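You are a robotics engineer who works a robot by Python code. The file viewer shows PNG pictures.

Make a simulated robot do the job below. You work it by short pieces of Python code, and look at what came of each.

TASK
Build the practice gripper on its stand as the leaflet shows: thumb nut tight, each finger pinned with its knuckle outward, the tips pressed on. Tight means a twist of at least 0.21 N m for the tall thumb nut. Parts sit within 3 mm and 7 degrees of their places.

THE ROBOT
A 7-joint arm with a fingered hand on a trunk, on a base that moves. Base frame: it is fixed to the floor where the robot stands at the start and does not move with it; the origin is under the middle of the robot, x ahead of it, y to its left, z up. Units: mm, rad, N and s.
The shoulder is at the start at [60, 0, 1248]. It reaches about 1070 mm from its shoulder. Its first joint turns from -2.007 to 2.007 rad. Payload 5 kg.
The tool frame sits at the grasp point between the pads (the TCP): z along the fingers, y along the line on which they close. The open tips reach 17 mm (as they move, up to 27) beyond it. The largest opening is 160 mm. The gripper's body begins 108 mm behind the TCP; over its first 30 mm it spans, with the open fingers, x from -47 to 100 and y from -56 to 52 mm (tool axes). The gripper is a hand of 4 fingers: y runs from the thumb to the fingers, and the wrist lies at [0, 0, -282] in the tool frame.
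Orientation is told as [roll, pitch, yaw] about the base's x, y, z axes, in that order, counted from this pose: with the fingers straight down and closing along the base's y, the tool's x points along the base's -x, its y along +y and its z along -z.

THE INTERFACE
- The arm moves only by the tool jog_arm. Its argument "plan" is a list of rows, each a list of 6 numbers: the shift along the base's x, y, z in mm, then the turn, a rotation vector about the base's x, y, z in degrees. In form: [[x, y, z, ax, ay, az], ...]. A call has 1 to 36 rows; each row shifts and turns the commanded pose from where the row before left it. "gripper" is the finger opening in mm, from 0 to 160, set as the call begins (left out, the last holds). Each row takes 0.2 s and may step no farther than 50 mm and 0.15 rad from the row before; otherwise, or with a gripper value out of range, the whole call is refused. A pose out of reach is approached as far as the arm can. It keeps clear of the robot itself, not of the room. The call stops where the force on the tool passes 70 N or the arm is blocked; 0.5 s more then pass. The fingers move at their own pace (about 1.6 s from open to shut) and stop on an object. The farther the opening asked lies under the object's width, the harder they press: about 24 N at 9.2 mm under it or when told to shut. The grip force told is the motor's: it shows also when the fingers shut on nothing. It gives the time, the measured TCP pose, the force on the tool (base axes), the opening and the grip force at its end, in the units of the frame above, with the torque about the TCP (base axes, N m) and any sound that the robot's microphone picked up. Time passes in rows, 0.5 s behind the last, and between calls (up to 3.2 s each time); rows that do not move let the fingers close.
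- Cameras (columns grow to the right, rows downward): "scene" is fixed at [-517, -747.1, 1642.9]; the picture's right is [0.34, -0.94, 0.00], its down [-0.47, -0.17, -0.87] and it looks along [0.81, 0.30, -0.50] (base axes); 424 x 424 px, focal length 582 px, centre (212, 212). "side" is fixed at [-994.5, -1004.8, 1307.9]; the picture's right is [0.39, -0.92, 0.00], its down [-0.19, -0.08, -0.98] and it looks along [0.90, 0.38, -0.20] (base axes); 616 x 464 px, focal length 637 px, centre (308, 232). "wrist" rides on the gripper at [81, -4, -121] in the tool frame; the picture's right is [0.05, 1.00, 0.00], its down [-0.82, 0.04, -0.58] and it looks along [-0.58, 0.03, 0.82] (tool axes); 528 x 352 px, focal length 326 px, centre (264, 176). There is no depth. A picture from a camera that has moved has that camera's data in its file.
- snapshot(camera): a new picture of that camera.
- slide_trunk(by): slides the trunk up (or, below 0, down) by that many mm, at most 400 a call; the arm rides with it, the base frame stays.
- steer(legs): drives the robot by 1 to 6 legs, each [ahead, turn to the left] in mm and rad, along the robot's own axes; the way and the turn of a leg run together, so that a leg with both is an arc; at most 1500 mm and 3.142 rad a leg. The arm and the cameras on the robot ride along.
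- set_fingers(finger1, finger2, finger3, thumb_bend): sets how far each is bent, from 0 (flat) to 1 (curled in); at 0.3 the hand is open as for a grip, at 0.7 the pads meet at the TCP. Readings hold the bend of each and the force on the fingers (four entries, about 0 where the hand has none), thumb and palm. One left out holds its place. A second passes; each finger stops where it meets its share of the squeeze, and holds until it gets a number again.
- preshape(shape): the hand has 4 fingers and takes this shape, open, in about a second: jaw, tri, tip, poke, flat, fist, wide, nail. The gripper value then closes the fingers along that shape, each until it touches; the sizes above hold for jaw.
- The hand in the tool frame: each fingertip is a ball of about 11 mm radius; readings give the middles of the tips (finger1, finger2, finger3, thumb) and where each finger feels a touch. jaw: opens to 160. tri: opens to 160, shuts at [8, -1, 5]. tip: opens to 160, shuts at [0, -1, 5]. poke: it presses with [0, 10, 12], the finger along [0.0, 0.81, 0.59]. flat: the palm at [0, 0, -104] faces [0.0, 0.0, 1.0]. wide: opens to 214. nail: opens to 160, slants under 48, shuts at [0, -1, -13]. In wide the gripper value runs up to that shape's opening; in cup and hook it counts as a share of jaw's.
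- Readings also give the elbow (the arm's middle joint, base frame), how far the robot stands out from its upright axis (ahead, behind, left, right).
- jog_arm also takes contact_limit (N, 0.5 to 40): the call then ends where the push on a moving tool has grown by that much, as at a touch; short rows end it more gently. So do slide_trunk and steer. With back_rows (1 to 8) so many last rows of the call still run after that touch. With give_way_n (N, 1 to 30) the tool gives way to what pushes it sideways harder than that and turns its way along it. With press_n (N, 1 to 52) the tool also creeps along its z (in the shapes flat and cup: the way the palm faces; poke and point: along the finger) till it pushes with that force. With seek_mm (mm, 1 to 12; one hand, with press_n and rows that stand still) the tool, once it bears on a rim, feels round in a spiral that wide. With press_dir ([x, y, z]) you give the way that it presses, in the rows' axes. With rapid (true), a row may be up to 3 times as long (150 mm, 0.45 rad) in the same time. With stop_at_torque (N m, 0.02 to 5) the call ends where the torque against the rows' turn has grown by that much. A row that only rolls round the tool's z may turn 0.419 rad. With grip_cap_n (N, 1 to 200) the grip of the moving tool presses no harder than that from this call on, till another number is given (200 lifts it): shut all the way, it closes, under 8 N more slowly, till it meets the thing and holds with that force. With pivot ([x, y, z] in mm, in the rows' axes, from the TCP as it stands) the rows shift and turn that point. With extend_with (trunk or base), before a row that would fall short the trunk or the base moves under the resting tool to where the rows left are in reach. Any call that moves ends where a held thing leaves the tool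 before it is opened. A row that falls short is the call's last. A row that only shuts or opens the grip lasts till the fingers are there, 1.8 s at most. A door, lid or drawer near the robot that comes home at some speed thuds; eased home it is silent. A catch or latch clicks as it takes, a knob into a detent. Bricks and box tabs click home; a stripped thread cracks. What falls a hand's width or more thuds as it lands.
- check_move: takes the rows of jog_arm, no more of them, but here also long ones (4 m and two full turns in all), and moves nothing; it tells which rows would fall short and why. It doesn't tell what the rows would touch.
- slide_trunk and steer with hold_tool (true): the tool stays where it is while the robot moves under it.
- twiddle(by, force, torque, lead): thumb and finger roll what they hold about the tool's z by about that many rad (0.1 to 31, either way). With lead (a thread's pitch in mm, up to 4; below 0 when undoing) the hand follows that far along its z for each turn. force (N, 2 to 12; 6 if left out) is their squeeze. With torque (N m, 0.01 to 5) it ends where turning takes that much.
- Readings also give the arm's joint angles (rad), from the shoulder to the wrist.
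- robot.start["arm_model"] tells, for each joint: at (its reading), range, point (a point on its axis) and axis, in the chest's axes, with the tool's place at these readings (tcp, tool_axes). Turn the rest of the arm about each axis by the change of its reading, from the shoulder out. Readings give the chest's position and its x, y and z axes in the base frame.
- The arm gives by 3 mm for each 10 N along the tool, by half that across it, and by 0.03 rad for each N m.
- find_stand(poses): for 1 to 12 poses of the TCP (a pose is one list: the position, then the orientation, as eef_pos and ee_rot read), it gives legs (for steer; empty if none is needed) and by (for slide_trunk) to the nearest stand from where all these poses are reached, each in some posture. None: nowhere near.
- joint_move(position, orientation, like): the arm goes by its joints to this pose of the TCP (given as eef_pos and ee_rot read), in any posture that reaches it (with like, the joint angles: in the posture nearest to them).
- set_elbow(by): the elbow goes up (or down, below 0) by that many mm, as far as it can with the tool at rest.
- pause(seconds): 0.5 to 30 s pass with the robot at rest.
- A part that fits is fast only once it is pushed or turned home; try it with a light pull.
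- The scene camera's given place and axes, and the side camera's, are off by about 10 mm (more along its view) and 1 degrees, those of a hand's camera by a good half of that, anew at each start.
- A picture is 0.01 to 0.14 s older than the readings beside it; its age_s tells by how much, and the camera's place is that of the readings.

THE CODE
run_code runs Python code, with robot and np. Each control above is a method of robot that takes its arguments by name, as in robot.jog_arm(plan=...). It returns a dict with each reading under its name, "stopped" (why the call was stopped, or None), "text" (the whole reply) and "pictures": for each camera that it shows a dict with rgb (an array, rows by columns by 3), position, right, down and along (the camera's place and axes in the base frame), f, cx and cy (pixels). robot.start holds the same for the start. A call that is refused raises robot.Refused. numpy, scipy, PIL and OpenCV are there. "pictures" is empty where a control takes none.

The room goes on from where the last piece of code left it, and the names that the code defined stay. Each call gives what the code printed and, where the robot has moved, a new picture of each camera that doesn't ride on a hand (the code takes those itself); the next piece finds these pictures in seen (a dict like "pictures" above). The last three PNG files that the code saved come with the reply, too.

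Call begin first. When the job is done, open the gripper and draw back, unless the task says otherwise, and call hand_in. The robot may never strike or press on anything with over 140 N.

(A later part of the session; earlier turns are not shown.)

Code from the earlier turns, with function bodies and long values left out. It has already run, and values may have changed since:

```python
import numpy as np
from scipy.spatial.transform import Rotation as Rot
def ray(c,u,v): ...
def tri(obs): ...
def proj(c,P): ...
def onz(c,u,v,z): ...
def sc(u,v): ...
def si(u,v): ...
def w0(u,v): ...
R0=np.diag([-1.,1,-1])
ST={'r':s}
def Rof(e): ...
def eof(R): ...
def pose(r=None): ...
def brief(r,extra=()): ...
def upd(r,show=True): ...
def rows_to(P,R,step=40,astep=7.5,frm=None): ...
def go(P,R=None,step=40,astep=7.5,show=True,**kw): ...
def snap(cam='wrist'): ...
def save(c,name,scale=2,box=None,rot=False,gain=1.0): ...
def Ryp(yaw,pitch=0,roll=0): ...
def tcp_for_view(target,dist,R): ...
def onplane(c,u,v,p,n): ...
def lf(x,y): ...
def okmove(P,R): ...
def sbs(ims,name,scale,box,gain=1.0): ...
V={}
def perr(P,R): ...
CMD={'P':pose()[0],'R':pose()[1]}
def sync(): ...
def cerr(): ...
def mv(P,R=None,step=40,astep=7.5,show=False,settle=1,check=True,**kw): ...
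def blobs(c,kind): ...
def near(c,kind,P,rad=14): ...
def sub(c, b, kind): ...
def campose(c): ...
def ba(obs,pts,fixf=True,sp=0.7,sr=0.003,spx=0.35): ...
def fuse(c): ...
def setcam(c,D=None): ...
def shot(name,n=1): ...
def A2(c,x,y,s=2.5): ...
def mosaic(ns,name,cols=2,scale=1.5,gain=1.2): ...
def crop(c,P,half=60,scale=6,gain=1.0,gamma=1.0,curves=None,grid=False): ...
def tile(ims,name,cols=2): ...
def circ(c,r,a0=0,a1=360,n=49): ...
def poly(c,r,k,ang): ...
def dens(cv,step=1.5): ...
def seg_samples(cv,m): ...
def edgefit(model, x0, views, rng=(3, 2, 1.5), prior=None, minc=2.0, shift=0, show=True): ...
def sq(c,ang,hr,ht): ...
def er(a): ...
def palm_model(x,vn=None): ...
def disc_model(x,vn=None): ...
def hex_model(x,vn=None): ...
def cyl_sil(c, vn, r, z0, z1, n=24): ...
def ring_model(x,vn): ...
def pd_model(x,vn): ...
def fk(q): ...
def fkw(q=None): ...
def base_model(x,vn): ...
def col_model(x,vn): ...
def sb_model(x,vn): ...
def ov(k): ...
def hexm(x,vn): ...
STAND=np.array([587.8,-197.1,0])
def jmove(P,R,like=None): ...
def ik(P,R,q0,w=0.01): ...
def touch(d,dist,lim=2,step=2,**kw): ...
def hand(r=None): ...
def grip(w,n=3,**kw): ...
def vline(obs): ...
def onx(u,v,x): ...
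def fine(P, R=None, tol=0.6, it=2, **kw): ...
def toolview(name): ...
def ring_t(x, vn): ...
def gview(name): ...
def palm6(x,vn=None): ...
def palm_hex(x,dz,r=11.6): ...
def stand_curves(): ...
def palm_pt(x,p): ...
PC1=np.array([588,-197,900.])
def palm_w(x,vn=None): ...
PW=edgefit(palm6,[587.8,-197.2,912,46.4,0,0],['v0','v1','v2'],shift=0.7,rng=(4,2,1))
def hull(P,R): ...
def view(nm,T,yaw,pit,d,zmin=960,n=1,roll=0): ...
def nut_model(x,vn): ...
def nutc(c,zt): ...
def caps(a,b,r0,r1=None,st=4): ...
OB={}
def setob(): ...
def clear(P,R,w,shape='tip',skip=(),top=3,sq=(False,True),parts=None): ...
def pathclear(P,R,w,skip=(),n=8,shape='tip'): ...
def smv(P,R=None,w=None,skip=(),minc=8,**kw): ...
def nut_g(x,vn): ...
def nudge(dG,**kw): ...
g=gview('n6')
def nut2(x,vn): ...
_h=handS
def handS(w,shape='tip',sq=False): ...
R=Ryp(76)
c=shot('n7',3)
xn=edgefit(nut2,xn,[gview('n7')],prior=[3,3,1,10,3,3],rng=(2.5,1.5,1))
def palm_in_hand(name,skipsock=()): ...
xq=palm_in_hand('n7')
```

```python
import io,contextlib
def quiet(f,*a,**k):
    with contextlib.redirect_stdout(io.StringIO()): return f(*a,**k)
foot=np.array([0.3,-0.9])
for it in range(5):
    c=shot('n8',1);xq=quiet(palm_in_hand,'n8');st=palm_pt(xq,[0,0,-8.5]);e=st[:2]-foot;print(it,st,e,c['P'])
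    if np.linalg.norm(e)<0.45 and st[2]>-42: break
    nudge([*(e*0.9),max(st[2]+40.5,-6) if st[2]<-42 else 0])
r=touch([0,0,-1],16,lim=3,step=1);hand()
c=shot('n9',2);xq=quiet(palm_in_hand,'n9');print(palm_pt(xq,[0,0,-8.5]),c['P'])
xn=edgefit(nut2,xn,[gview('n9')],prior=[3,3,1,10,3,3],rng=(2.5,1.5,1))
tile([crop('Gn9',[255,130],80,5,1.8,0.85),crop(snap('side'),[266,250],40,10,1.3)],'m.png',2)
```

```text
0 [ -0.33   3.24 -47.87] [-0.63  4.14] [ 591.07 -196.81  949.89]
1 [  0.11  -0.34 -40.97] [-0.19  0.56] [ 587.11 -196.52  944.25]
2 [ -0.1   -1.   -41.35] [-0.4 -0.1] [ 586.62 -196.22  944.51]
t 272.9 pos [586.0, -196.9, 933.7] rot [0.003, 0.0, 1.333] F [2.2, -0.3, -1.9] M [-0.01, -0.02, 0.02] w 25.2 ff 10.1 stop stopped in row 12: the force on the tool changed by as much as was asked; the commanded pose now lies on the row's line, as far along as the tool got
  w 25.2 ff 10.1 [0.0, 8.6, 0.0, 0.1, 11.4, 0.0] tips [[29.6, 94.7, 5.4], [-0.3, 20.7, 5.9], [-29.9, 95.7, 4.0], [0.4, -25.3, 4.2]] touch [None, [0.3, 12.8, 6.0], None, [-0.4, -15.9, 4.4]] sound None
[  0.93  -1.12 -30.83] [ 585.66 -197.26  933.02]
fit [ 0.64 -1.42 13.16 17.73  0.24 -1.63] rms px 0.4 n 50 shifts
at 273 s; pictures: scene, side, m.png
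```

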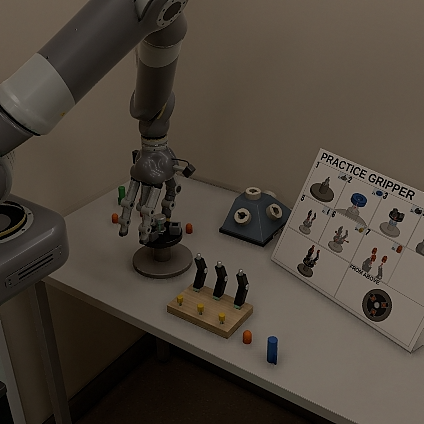

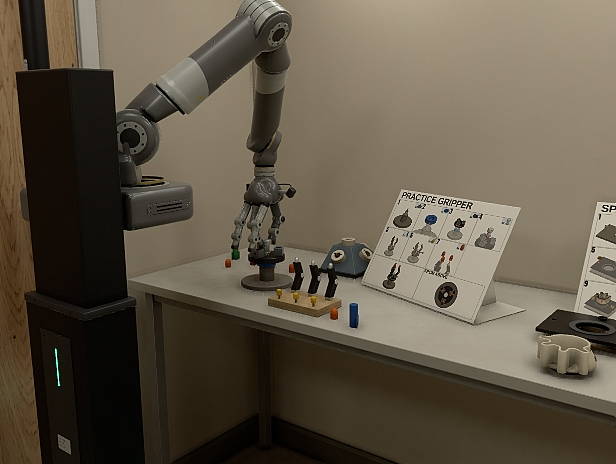

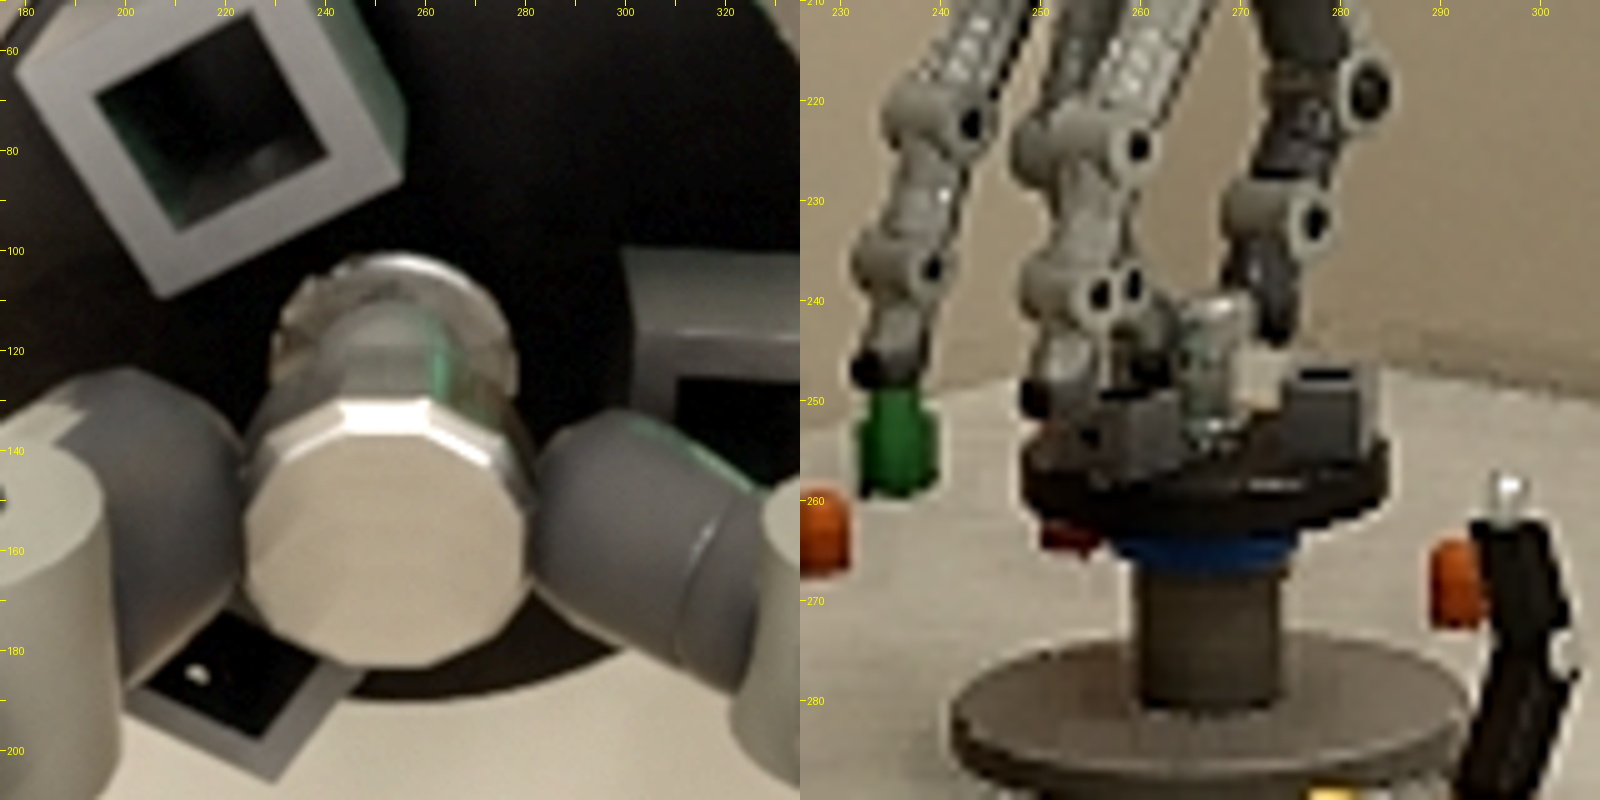

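```python
nudge([0.5,-1.0,0]);brief(upd(robot.pause(seconds=0.6),False));hand()
def nut_state(name,z0):
    # nut top height relative to socket tops, using that the nut is on the palm's axis
    xq=quiet(palm_in_hand,name);g=gview(name)
    best=None
    for a0 in (0,10,20):
        m=lambda x,vn:[(poly(palm_pt(xq,[0,x[2],x[0]]),12.9,12,x[1]),2)]
        buf=io.StringIO()
        with contextlib.redirect_stdout(buf): x=edgefit(m,[z0,a0,0],[g],rng=(4,2,1),prior=[5,15,1])
        rms=float(buf.getvalue().split('rms px')[1].split()[0])
        if best is None or rms<best[0]: best=(rms,x)
    print('nut top above sockets %.2f angle %.1f dy %.2f rms %.2f'%(*best[1],best[0]),'palm in hand',xq)
    return best[1],xq
c=shot('n10',2);nut_state('n10',23)
r=upd(robot.twiddle(by=6.28,force=6,torque=0.12,lead=1.25));print(r['text'][-700:])
c=shot('n11',2);x_,xq=nut_state('n11',22)
tile([crop('Gn10',[255,130],80,5,1.8,0.85),crop('Gn11',[255,130],80,5,1.8,0.85,[poly(palm_pt(xq,[0,x_[2],x_[0]]),12.9,12,x_[1])])],'m.png',2)
```

```text
t 274.0 pos [586.0, -196.7, 933.8] rot [0.003, 0.0, 1.333] F [0.8, -2.0, -2.4] M [0.0, -0.03, -0.01] w 25.2 ff 10.0 stop None
  w 25.2 ff 10.0 [0.0, 8.8, 0.0, 0.0, 11.0, 0.0] tips [[29.6, 94.7, 5.4], [-0.3, 20.7, 5.9], [-29.9, 95.7, 4.0], [0.4, -25.3, 4.2]] touch [None, [0.2, 14.0, 5.8], None, [0.4, -16.1, 3.0]] sound None
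nut top above sockets 23.13 angle -3.6 dy -0.48 rms 0.40 palm in hand [  0.75  -1.07 -22.48 -30.14  -0.25  -0.21]
t 301.3 pos [588.6, -197.7, 934.0] rot [0.005, -0.006, 1.326] F [-0.3, 0.3, -0.2] M [0.0, 0.02, -0.03] w 33.7 ff 0.0 stop None
005, -0.006, 1.326]
force: [-0.3, 0.3, -0.2]
mean force: [0.24, -0.17, -0.23]
moment: [0.0, 0.02, -0.03]
width: 33.7
finger_force: 0.0
shape: tip
bend: [0.03, 0.61, 0.02, 0.62]
finger forces: [0.0, 0.1, 0.0, 0.0, 0.1, 0.0]
fingertips: [[29.2, 122.5, -12.0], [-0.5, 28.5, 5.0], [-30.1, 123.9, -14.6], [-0.5, -29.9, 4.4]]
joint angles: [0.607, 0.719, 0.747, 2.114, 2.499, -0.744, 0.908]
elbow: [348.2, -292.2, 1515.3]
trunk travel left (down, up): [-853.0, 137.0]
robot x, y, heading: [91.9, -84.0, -0.256]
stands out: [593.0, 302.0, 345.0, 345.0]
chest position: [90.9, -81.0, 1243.5]
chest axes: [[0.9668, -0.2557, -0.0001], [0.2557, 0.9668, 0.0], [0.0001, 0.0, 1.0]]
fingers rolled: 6.283
strokes: 4
nut top above sockets 21.89 angle 20.0 dy -0.34 rms 0.35 palm in hand [  0.61   0.95 -22.57 -30.03  -0.33   0.21]
at 301 s; pictures: scene, side, m.png
```

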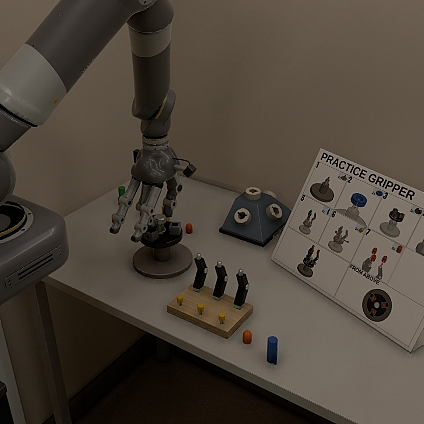

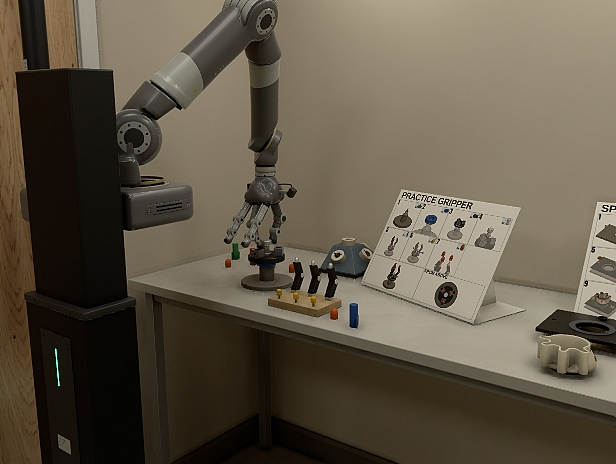

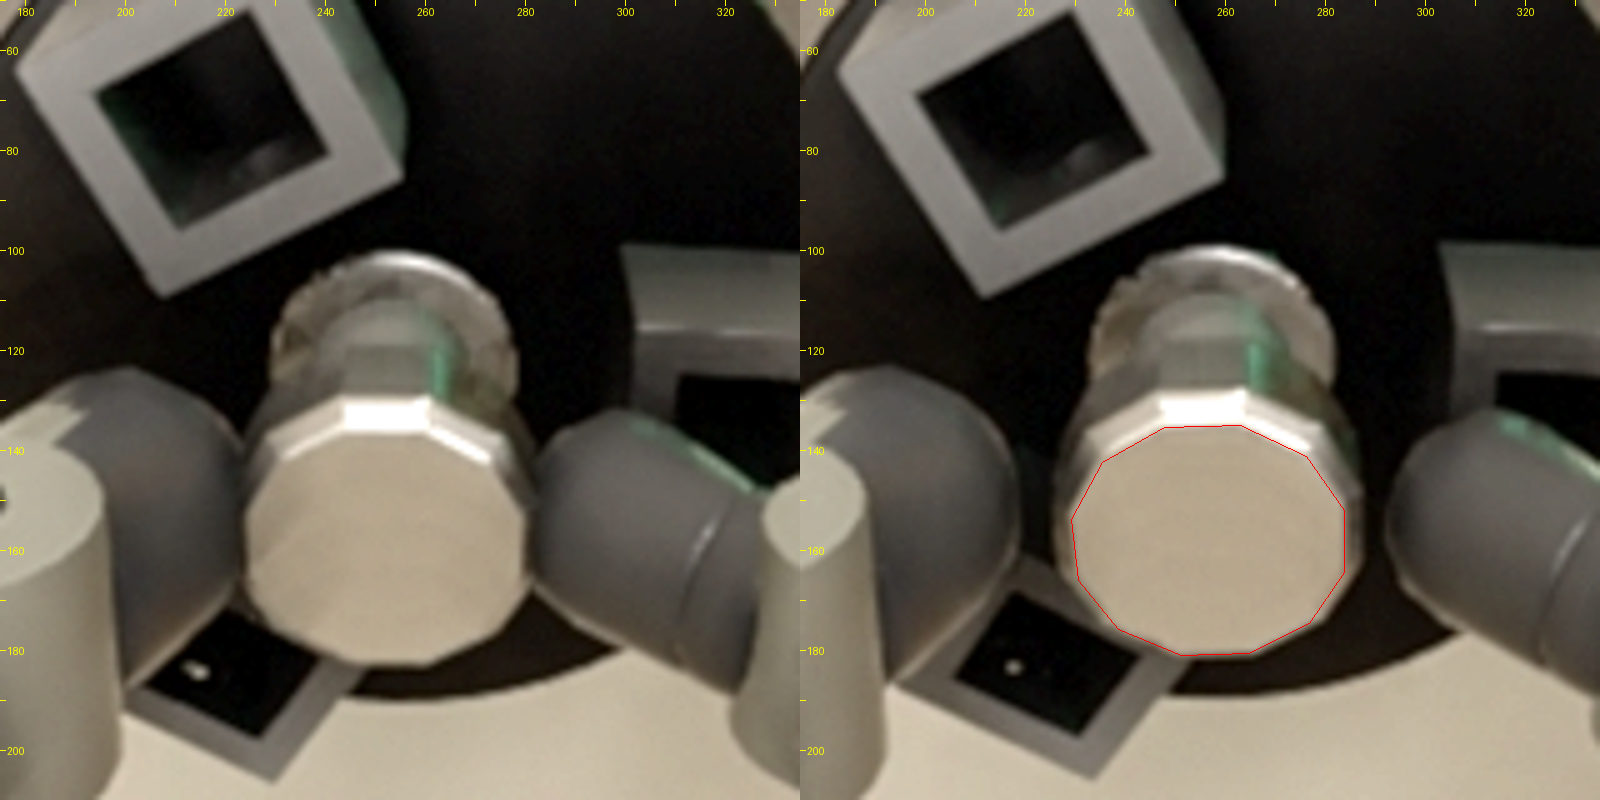

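```python
sync()
nudge([0.5,0.8,0])
r=touch([0,0,-1],7,lim=2,step=0.7);hand()
c=shot('n12',2);x_,xq=nut_state('n12',22)
```

```text
t 303.7 pos [586.6, -198.6, 930.3] rot [0.005, -0.006, 1.326] F [-0.9, -0.5, 2.3] M [-0.02, 0.03, -0.02] w 34.2 ff 0.0 stop stopped in row 7: the force on the tool changed by as much as was asked; the commanded pose now lies on the row's line, as far along as the tool got
  w 34.2 ff 0.0 [0.0, 0.7, 0.1, 0.0, 0.0, 0.1] tips [[29.2, 122.5, -12.0], [-0.5, 28.5, 5.0], [-30.4, 125.1, -15.1], [-0.5, -29.9, 4.4]] touch [None, [3.7, 27.1, 19.1], None, None] sound None
nut top above sockets 21.47 angle 13.6 dy 0.12 rms 0.36 palm in hand [  0.86  -0.33 -19.02 -30.14   0.62   0.16]
at 304 s; pictures: scene, side
```

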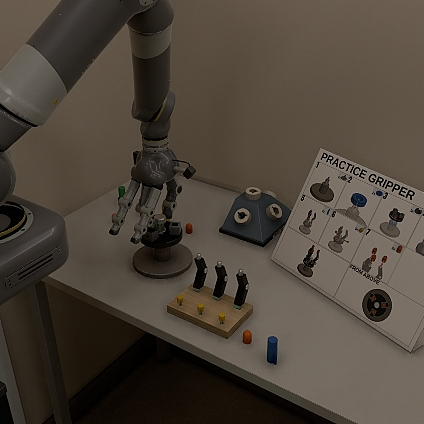

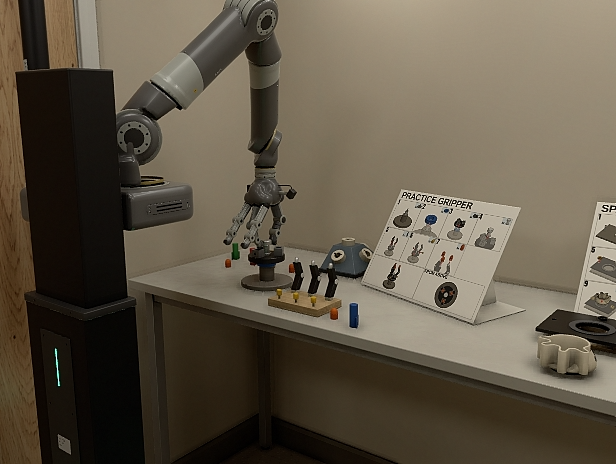

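```python
nudge([0.7,-0.2,1.5]);brief(upd(robot.pause(seconds=0.6),False));hand()
c=shot('n13',1);x_,xq=nut_state('n13',21.5)
r=upd(robot.twiddle(by=18.8,force=6,torque=0.12));print({k:r[k] for k in r if k in('fingers rolled','strokes','sound','stopped')})
c=shot('n14',2);x_,xq=nut_state('n14',18)
tile([crop('Gn14',[255,130],80,5,1.8,0.85,[poly(palm_pt(xq,[0,x_[2],x_[0]]),12.9,12,x_[1])]),crop(snap('side'),[266,250],40,10,1.3)],'m.png',2)
```

```text
t 304.7 pos [587.1, -196.7, 931.9] rot [0.003, -0.006, 1.326] F [0.2, -1.0, 0.1] M [0.01, -0.03, 0.0] w 34.1 ff 0.0 stop None
  w 34.1 ff 0.0 [0.0, 0.0, 0.0, 0.0, 0.0, 0.1] tips [[29.2, 122.5, -12.0], [-0.5, 28.5, 5.0], [-30.4, 125.1, -15.1], [-0.5, -29.9, 4.4]] touch None sound None
nut top above sockets 21.61 angle 12.4 dy 0.08 rms 0.35 palm in hand [  0.18  -0.92 -21.31 -30.16   0.59  -0.05]
t 382.7 pos [588.1, -198.5, 930.9] rot [0.009, -0.01, 0.735] F [-0.9, -0.2, -0.2] M [-0.01, -0.01, 0.01] w 33.8 ff 0.1 stop None
{'stopped': None, 'fingers rolled': 17.034, 'strokes': 10}
nut top above sockets 17.13 angle -4.0 dy 0.46 rms 0.25 palm in hand [ -1.21   1.28 -15.01   4.2    3.02   5.32]
at 383 s; pictures: scene, side, m.png
```

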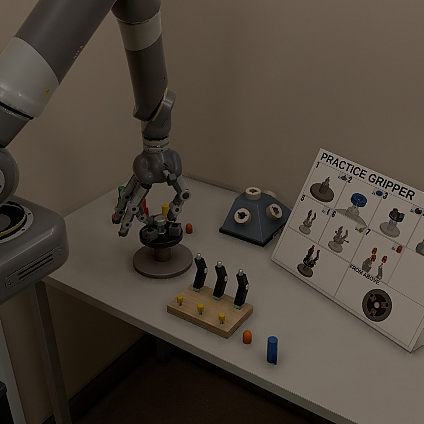

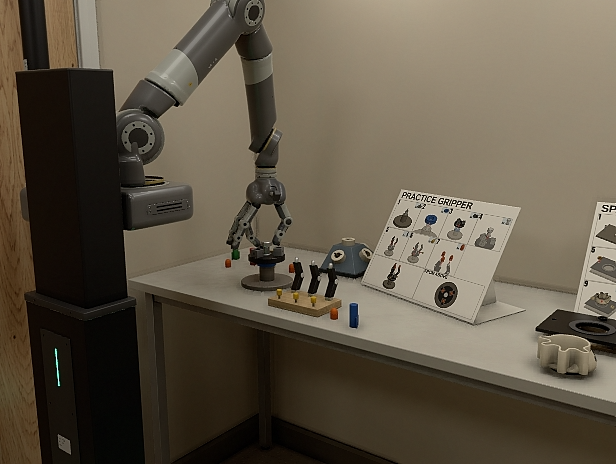

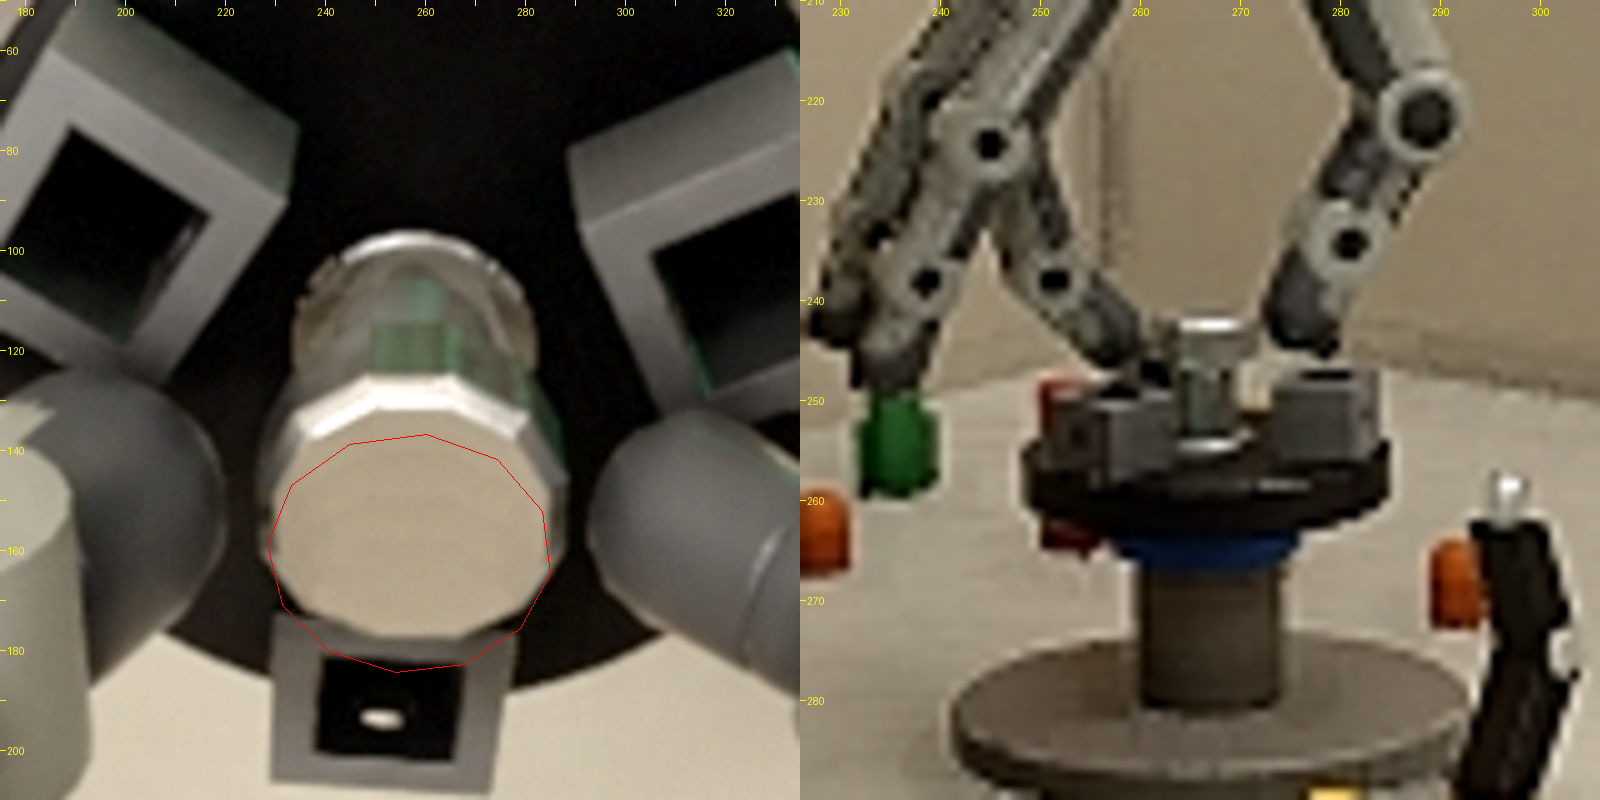

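```python
print(r['text'][-330:]);print([k for k in r])
def rmsfit(*a,**k):
    buf=io.StringIO()
    with contextlib.redirect_stdout(buf): x=edgefit(*a,**k)
    return x,float(buf.getvalue().split('rms px')[1].split()[0]),int(buf.getvalue().split(' n ')[1].split()[0])
g=gview('n14')
for a in (-4,0,4):
    print(rmsfit(palm6,[0,1,-19.5,a,0,0],[g],rng=(4,2,1),prior=[3,3,2,4,.5,.5]))
print(np.degrees(ST['r']['ee_rot']),V['n14']['P'])
```

```text
.632, 1.304]
elbow: [360.1, -253.1, 1531.5]
trunk travel left (down, up): [-853.0, 137.0]
robot x, y, heading: [91.8, -84.0, -0.256]
stands out: [588.0, 302.0, 345.0, 345.0]
chest position: [90.9, -81.0, 1243.6]
chest axes: [[0.9668, -0.2557, -0.0001], [0.2557, 0.9668, 0.0], [0.0001, 0.0, 1.0]]
fingers rolled: 17.034
strokes: 10
['stopped', 'text', 'clock', 'eef_pos', 'ee_rot', 'force', 'mean force', 'moment', 'width', 'finger_force', 'shape', 'bend', 'finger forces', 'fingertips', 'joint angles', 'elbow', 'trunk travel left (down, up)', 'robot x, y, heading', 'stands out', 'chest position', 'chest axes', 'fingers rolled', 'strokes', 'pictures']
(array([ -0.76,   0.84, -19.5 ,  -2.24,  -0.14,   0.69]), 0.3, 110)
(array([ -0.76,   0.84, -19.49,  -2.24,  -0.13,   0.68]), 0.29, 110)
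(array([ -1.01,   1.09, -18.79,   5.24,  -1.96,   0.34]), 0.41, 61)
[ 0.52 -0.57 42.11] [ 588.51 -198.66  931.02]
at 383 s; pictures: none, as the robot has not moved
```

```python
PW[3]=39.9
x_,xq=nut_state('n14',17.5)
sync()
mv(CMD['P']+[0,0,40],step=10,gripper=60)
view('w0',PC1,40,0,210,zmin=965,n=2)
view('w1',PC1,100,-20,210,zmin=965,n=2)
view('w2',PC1,160,0,210,zmin=965,n=2)
PW=edgefit(palm6,PW,['w0','w1','w2'],shift=0.7,rng=(4,2,1))
for k in('w0','w1','w2'): nut_state(k,17)
def nutw(h): return [circ([*PW[:2],PW[2]+h],12.9),circ([*PW[:2],PW[2]+h-38.5],13),circ([*PW[:2],PW[2]-22],52)]
tile([crop(k,PC1,65,6,2,0.8,[c for c,m in palm6(PW)]+nutw(17)[:2]) for k in ('w0','w1','w2')]+[crop(snap('side'),[266,255],26,15,1.5)],'m2.png',2)
```

```text
nut top above sockets 17.68 angle -4.3 dy 0.05 rms 0.35 palm in hand [ -0.76   0.84 -19.5   -2.28  -0.24   0.71]
w0 [ 550.09 -233.27  965.  ] {'back': 331, 'left': 333, 'zmin': 948, 'leaf': 167} [ 2.41  0.47  2.1   0.21  0.02 -0.24] [0.747, 0.597, 0.778, 2.196, 2.601, -0.731, 1.37] [299.3, -287.6, 1552.2]
w1 [ 610.43 -297.48  965.  ] {'back': 248, 'left': 407, 'zmin': 932, 'leaf': 112} [-0.33  2.08 -0.    0.2  -0.18  0.07] [1.073, 1.141, 1.147, 1.749, 2.726, -1.321, 0.251] [270.1, -436.5, 1386.2]
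w2 [ 638.36 -211.7   965.  ] {'back': 257, 'left': 296, 'zmin': 948, 'leaf': 146} [ 0.24  1.3   0.3   0.11 -0.04  0.03] [0.897, 1.161, 1.286, 1.953, 2.265, -1.386, -0.152] [329.2, -408.7, 1387.6]
fit [ 587.08 -197.24  911.58   39.64   -0.11   -0.13] rms px 0.26 n 312 shifts [-0.89  0.84  0.2   1.02  1.2  -0.39]
nut top above sockets 18.14 angle -3.4 dy 0.27 rms 0.37 palm in hand [ 49.53   5.28 -54.79  -0.13  -0.06   0.08]
nut top above sockets 15.31 angle 0.7 dy -0.11 rms 0.20 palm in hand [ 76.72   6.08 -84.14 -60.42   0.11  20.16]
nut top above sockets 17.06 angle -8.1 dy 0.33 rms 0.34 palm in hand [  53.17    6.21  -53.11 -120.4    -0.05    0.17]
at 389 s; pictures: scene, side, m2.png
```

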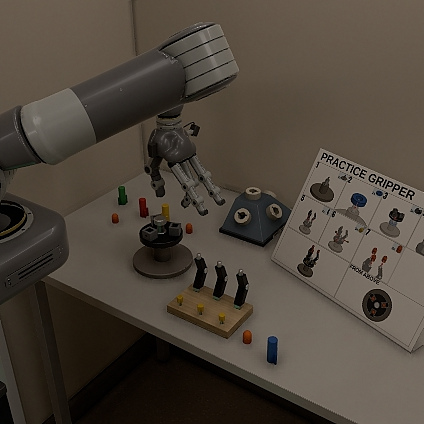

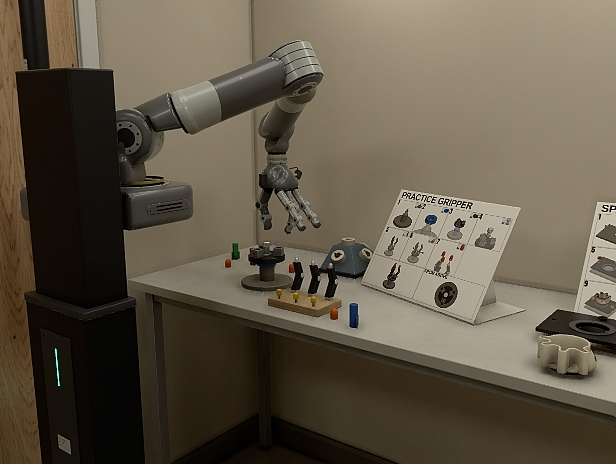

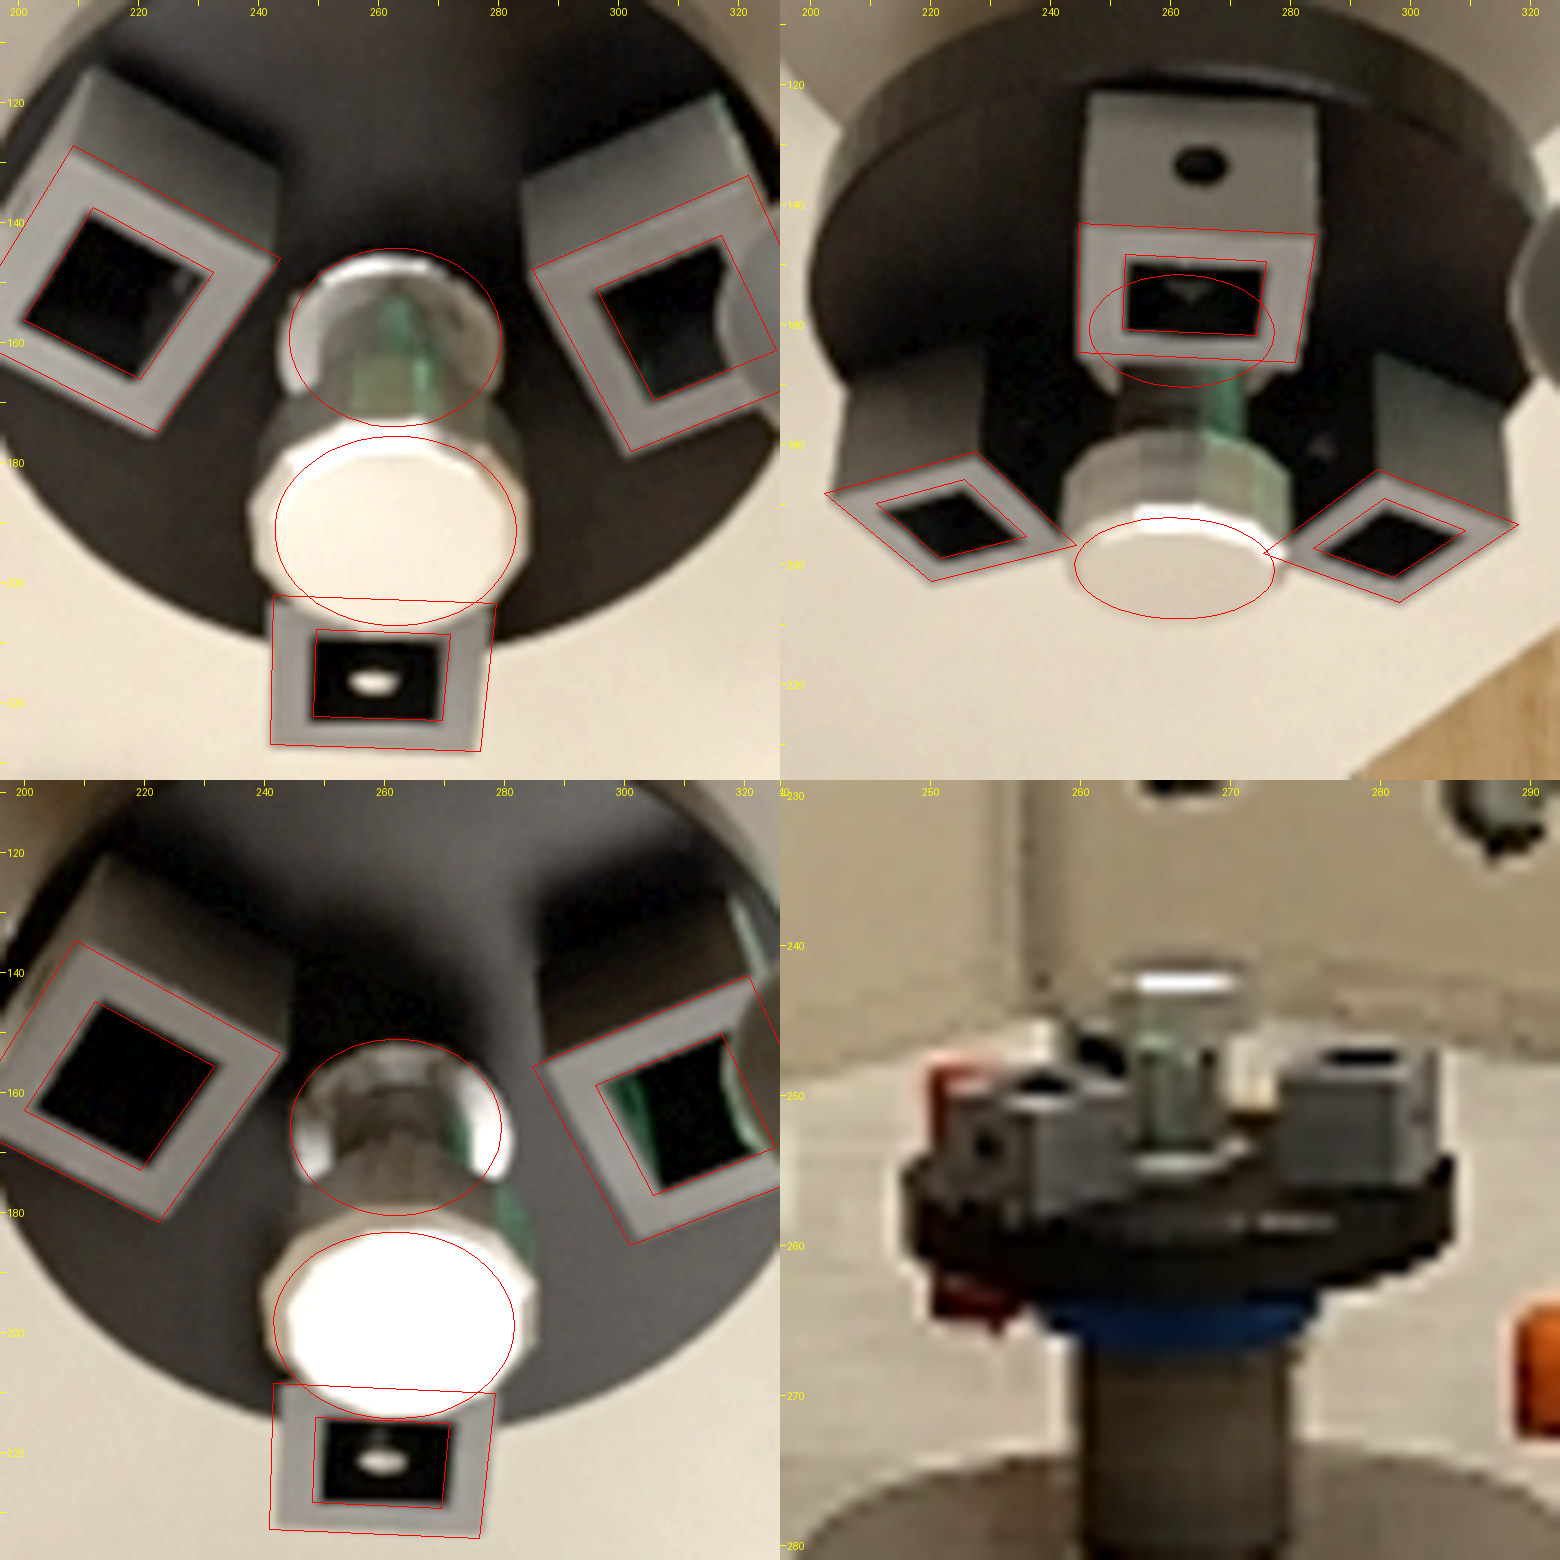

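```python
STAND=np.array([587.3,-197.2,0])
def wrench(n=4,dt=0.5):
    F=[];M=[]
    for i in range(n):
        r=upd(robot.pause(seconds=dt),False);F.append(r.get('mean force',r['force']));M.append(r['moment'])
    return np.mean(F,0),np.mean(M,0)
def servo_palm(target,name='sv',tol=0.4,its=5,skipsock=(),zt=0.4):
    for it in range(its):
        c=shot(name,1);xq=quiet(palm_in_hand,name,skipsock);e=xq[:3]-target
        if np.linalg.norm(e[:2])<tol and abs(e[2])<zt: break
        nudge(e*0.85)
    print('servo',it,xq,c['P']);return xq
mv([*STAND[:2],965],Ryp(85),gripper=40)
mv([*STAND[:2],936],step=5,contact_limit=3)
servo_palm([0,-0.4,-20.0])
np.set_printoptions(precision=3)
W0_=wrench(8);print('baseline',W0_)
grip(0,n=8,grip_cap_n=20);print(wrench(4))
c=shot('n15',2);x_,xq=nut_state('n15',17.5)
```

```text
servo 4 [ -0.69  -0.7  -19.66 -45.15   1.2    0.31] [ 586.77 -196.07  932.51]
baseline (array([ 0.022, -0.014,  0.02 ]), array([-0.009, -0.006,  0.009]))
t 402.8 pos [586.5, -197.5, 932.3] rot [0.002, -0.001, 1.478] F [-1.1, -0.4, -0.1] M [0.02, -0.06, 0.0] w 25.9 ff 20.1 stop None
  w 25.9 ff 20.1 [0.1, 17.7, 0.0, 0.0, 17.1, 0.0] tips [[30.4, 94.0, 3.7], [-0.2, 22.3, 5.6], [-30.3, 94.3, 5.3], [0.4, -24.7, 3.8]] touch [None, [-0.5, 14.4, 6.7], None, [-0.4, -14.6, 5.3]] sound None
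(array([-0.593,  0.22 , -0.017]), array([-0.005, -0.048, -0.033]))
nut top above sockets 18.39 angle 5.0 dy 1.06 rms 0.36 palm in hand [  0.237  -0.488 -20.647 -45.055   1.527  -0.144]
at 405 s; pictures: scene, side
```

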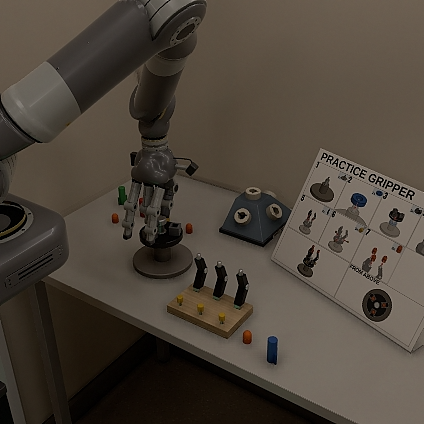

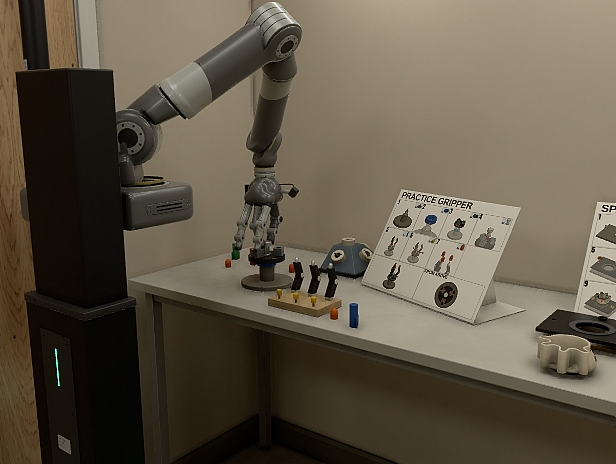

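```python
def yawof(R): G=R@R0;return np.degrees(np.arctan2(G[1,0],G[0,0]))
LOG=[]
def turnstep(d,nm):
    mv(CMD['P'],Rot.from_euler('z',d,degrees=True).as_matrix()@CMD['R'],check=False,astep=1.5)
    F,M=wrench(4);c=shot(nm,1);xq=quiet(palm_in_hand,nm);y=yawof(c['R']);PW[3]=y+xq[3]
    t=ST['r'].get('touch');tp=np.array(ST['r']['fingertips'])
    print('cmd %.1f yaw %.1f palm %.1f Mz %.3f'%(yawof(CMD['R']),y,y+xq[3],M[2]),'F',F.round(1),'tips',tp[1],tp[3],'z',round(xq[2],1),ST['r'].get('sound'));return M[2]
for i in range(12):
    mz=turnstep(-3,'tq%d'%i)
    if mz>0.3: break
tile([crop(gview(k),[255,150],60,6,1.8,0.85) for k in('n15','tq%d'%(i//2),'tq%d'%max(i-1,0),'tq%d'%i)],'m.png',2)
```

```text
cmd 82.0 yaw 82.0 palm 39.5 Mz 0.035 F [1.9 1.4 0.2] tips [-0.2 22.3  5.6] [  0.4 -24.7   3.8] z -21.7 None
cmd 79.0 yaw 79.0 palm 39.8 Mz 0.000 F [-0.3  0.4  0.5] tips [-0.2 22.3  5.6] [  0.4 -24.7   3.8] z -21.7 None
cmd 76.0 yaw 76.0 palm 39.7 Mz 0.023 F [-0.7  2.5 -1.9] tips [-0.2 22.3  5.6] [  0.4 -24.7   3.8] z -21.2 None
cmd 73.0 yaw 72.8 palm 39.6 Mz 0.037 F [-1.6  2.3 -0.2] tips [-0.2 22.3  5.6] [ -0.3 -24.7   2.8] z -21.4 None
cmd 70.0 yaw 69.8 palm 39.6 Mz 0.020 F [-1.5  0.9 -2.6] tips [-0.2 22.3  5.6] [  0.1 -25.    2.7] z -21.5 None
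cmd 67.0 yaw 67.1 palm 39.9 Mz 0.022 F [2.4 1.2 0.2] tips [-0.2 22.3  5.6] [  0.  -25.2   4.2] z -21.7 None
cmd 64.0 yaw 63.9 palm 39.7 Mz 0.023 F [2.7 2.  0.2] tips [-0.2 22.3  5.6] [  0.  -25.2   4.2] z -21.6 None
cmd 61.0 yaw 60.9 palm 39.8 Mz 0.023 F [-0.6  0.2  0.2] tips [-0.2 22.3  5.6] [ -0.4 -24.5   2.4] z -21.7 None
cmd 58.0 yaw 57.8 palm 39.7 Mz 0.040 F [ 0.7 -2.8 -0. ] tips [-0.2 22.3  5.6] [ -0.3 -25.1   3.7] z -21.6 None
cmd 55.0 yaw 55.2 palm 39.7 Mz 0.022 F [2.3 0.7 0. ] tips [-0.2 22.3  5.6] [ -0.3 -25.1   3.7] z -21.8 None
cmd 52.0 yaw 52.0 palm 39.7 Mz 0.035 F [-0.7  0.3  0. ] tips [-0.2 22.3  5.6] [  0.6 -23.8   2.8] z -21.4 None
cmd 49.0 yaw 48.8 palm 39.7 Mz 0.042 F [-0.8  0.3 -0.1] tips [-0.2 22.3  5.6] [  0.6 -23.8   2.8] z -21.3 None
at 440 s; pictures: scene, side, m.png
```

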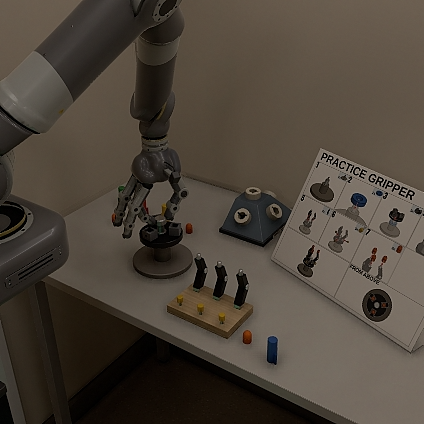

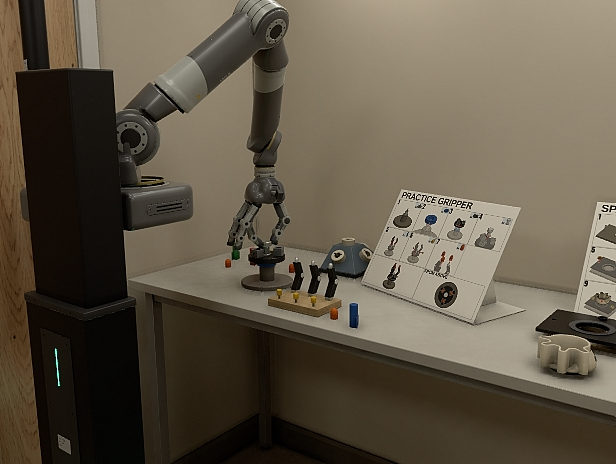

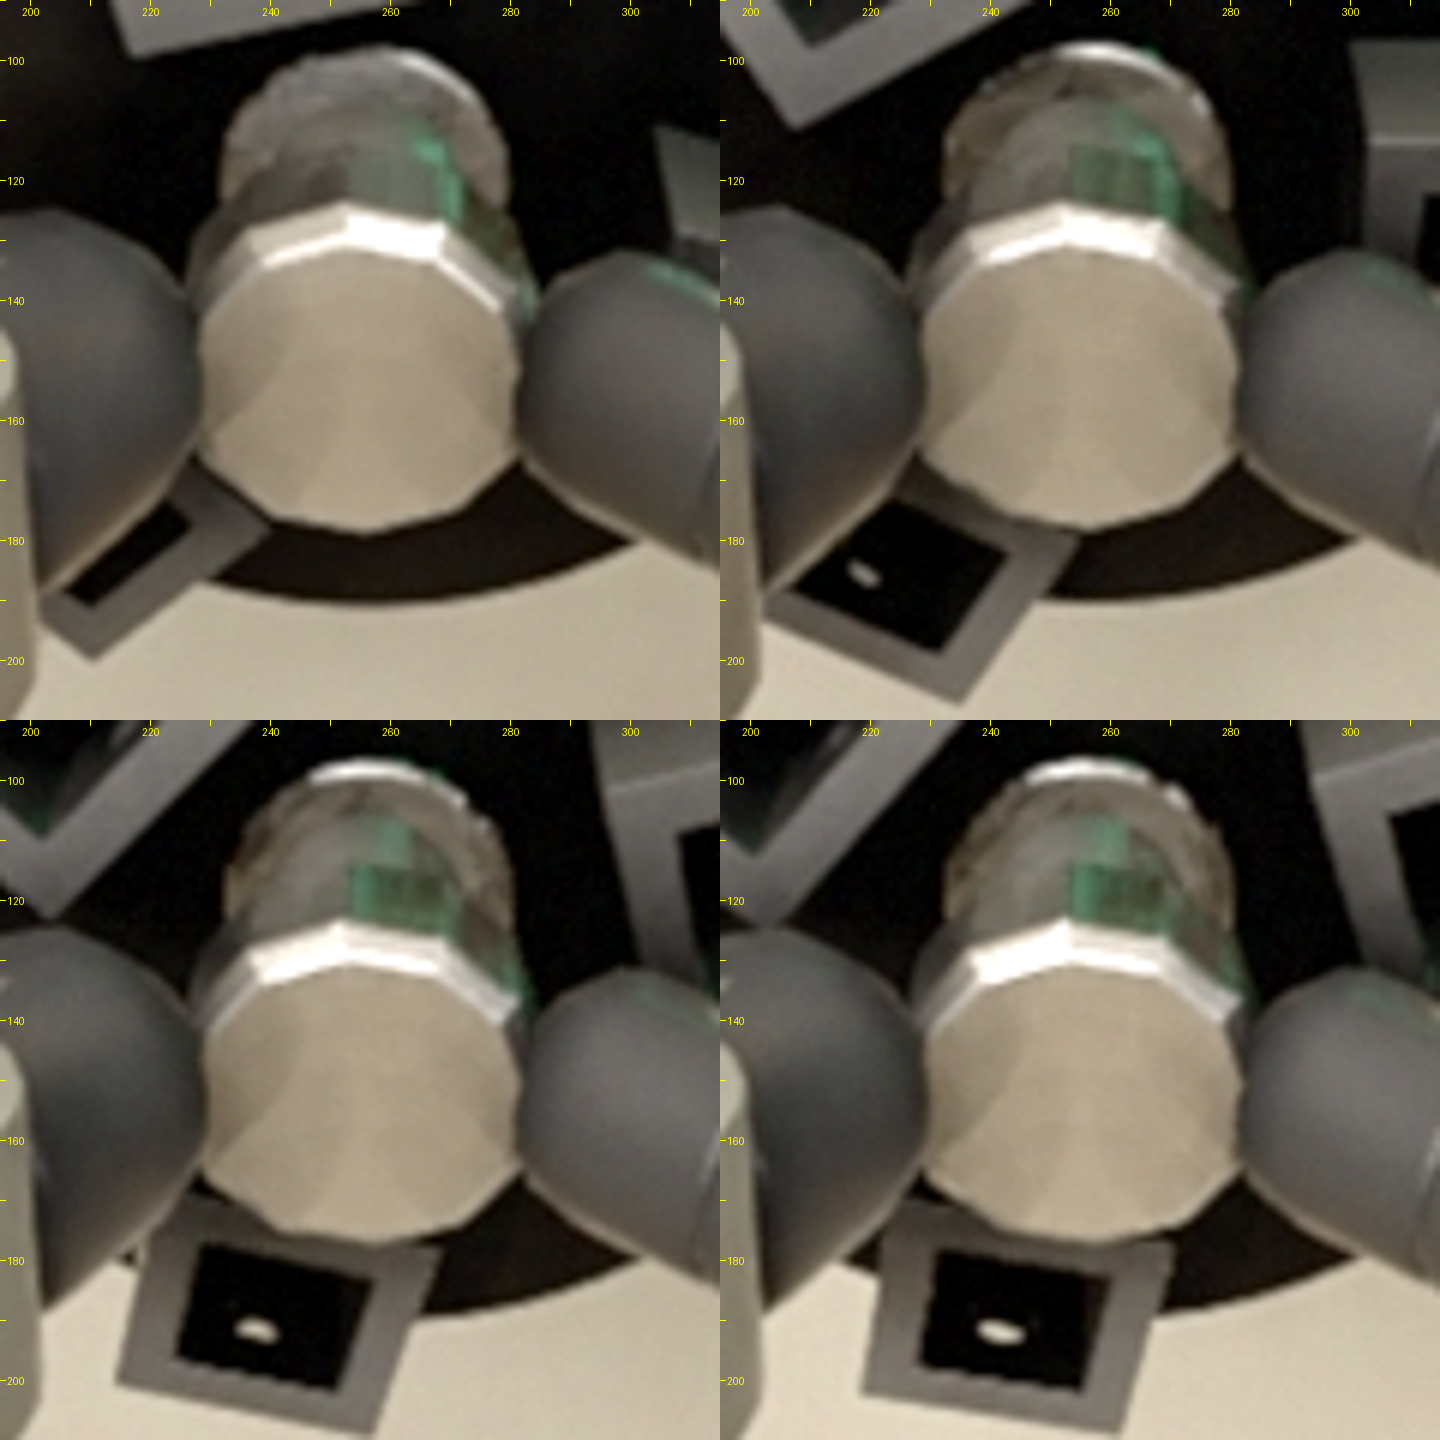

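```python
def turn(deg,stop=0.15,step=3,dz=0):
    n=int(np.ceil(abs(deg)/step));rows=[[0,0,float(dz/n),0,0,float(deg/n)]]*n
    t=robot.check_move(plan=rows[:36])['text']
    if 'every row is in reach' not in t: raise RuntimeError(t[:300])
    y0=yawof(CMD['R'])
    r=upd(robot.jog_arm(plan=rows,stop_at_torque=stop))
    if r['stopped']:
        d=(yawof(pose()[1])-y0+180)%360-180;CMD['R']=Rot.from_euler('z',d,degrees=True).as_matrix()@CMD['R']
    else: CMD['R']=Rot.from_euler('z',deg,degrees=True).as_matrix()@CMD['R'];CMD['P']=CMD['P']+[0,0,dz]
    F,M=wrench(4);c=shot('tt',1);xq=quiet(palm_in_hand,'tt');y=yawof(c['R']);PW[3]=(y+xq[3])%360
    print('yaw %.1f palm %.1f Mz %.3f'%(y,PW[3],M[2]),'F',F.round(1),xq[:3],ST['r']['joint angles']);hand();return r
def regrip(yaw,z=-20.0,cap=20):
    grip(38,n=2,grip_cap_n=200)
    mv(CMD['P']+[0,0,6],check=False)
    y0=yawof(CMD['R']);d=(yaw-y0)%360
    while d>0:
        a=min(d,90);mv(CMD['P'],Rot.from_euler('z',a,degrees=True).as_matrix()@CMD['R']);d-=a
    servo_palm([0,-0.4,z-3.5],its=3,zt=1.5,tol=0.6)
    servo_palm([0,-0.4,z],its=3,zt=0.5,tol=0.7)
    grip(0,n=8,grip_cap_n=cap)
r=turn(-60,dz=-1.0)
if not r['stopped']:
    regrip(130)
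    r=turn(-70,dz=-0.5)
    if not r['stopped']: r=turn(-70,dz=-0.3)
x_,xq=nut_state('tt',17)
```

```text
t 443.2 pos [586.7, -197.5, 933.0] rot [-0.003, -0.003, 0.245] F [-1.0, 1.5, 0.7] M [-0.07, 0.0, 0.18] w 23.6 ff 20.5 stop stopped in row 14: the torque grew by the amount asked; the commanded pose is now the measured one
yaw 13.9 palm 39.6 Mz 0.145 F [-1.1  0.7  1.1] [  0.65   -0.341 -21.675] [0.592, 0.709, 0.73, 2.124, 2.484, -0.721, 2.0]
  w 23.6 ff 20.0 [0.0, 16.8, 0.0, 0.1, 15.3, 0.0] tips [[30.4, 94.0, 3.7], [0.6, 20.3, 6.5], [-30.3, 94.3, 5.3], [0.2, -22.1, 2.3]] touch [None, [0.2, 13.9, 6.0], None, [0.6, -14.9, 6.3]] sound None
nut top above sockets 18.33 angle 13.6 dy -0.34 rms 0.30 palm in hand [  0.652  -0.345 -21.682  25.699   0.145   0.135]
at 445 s; pictures: scene, side
```

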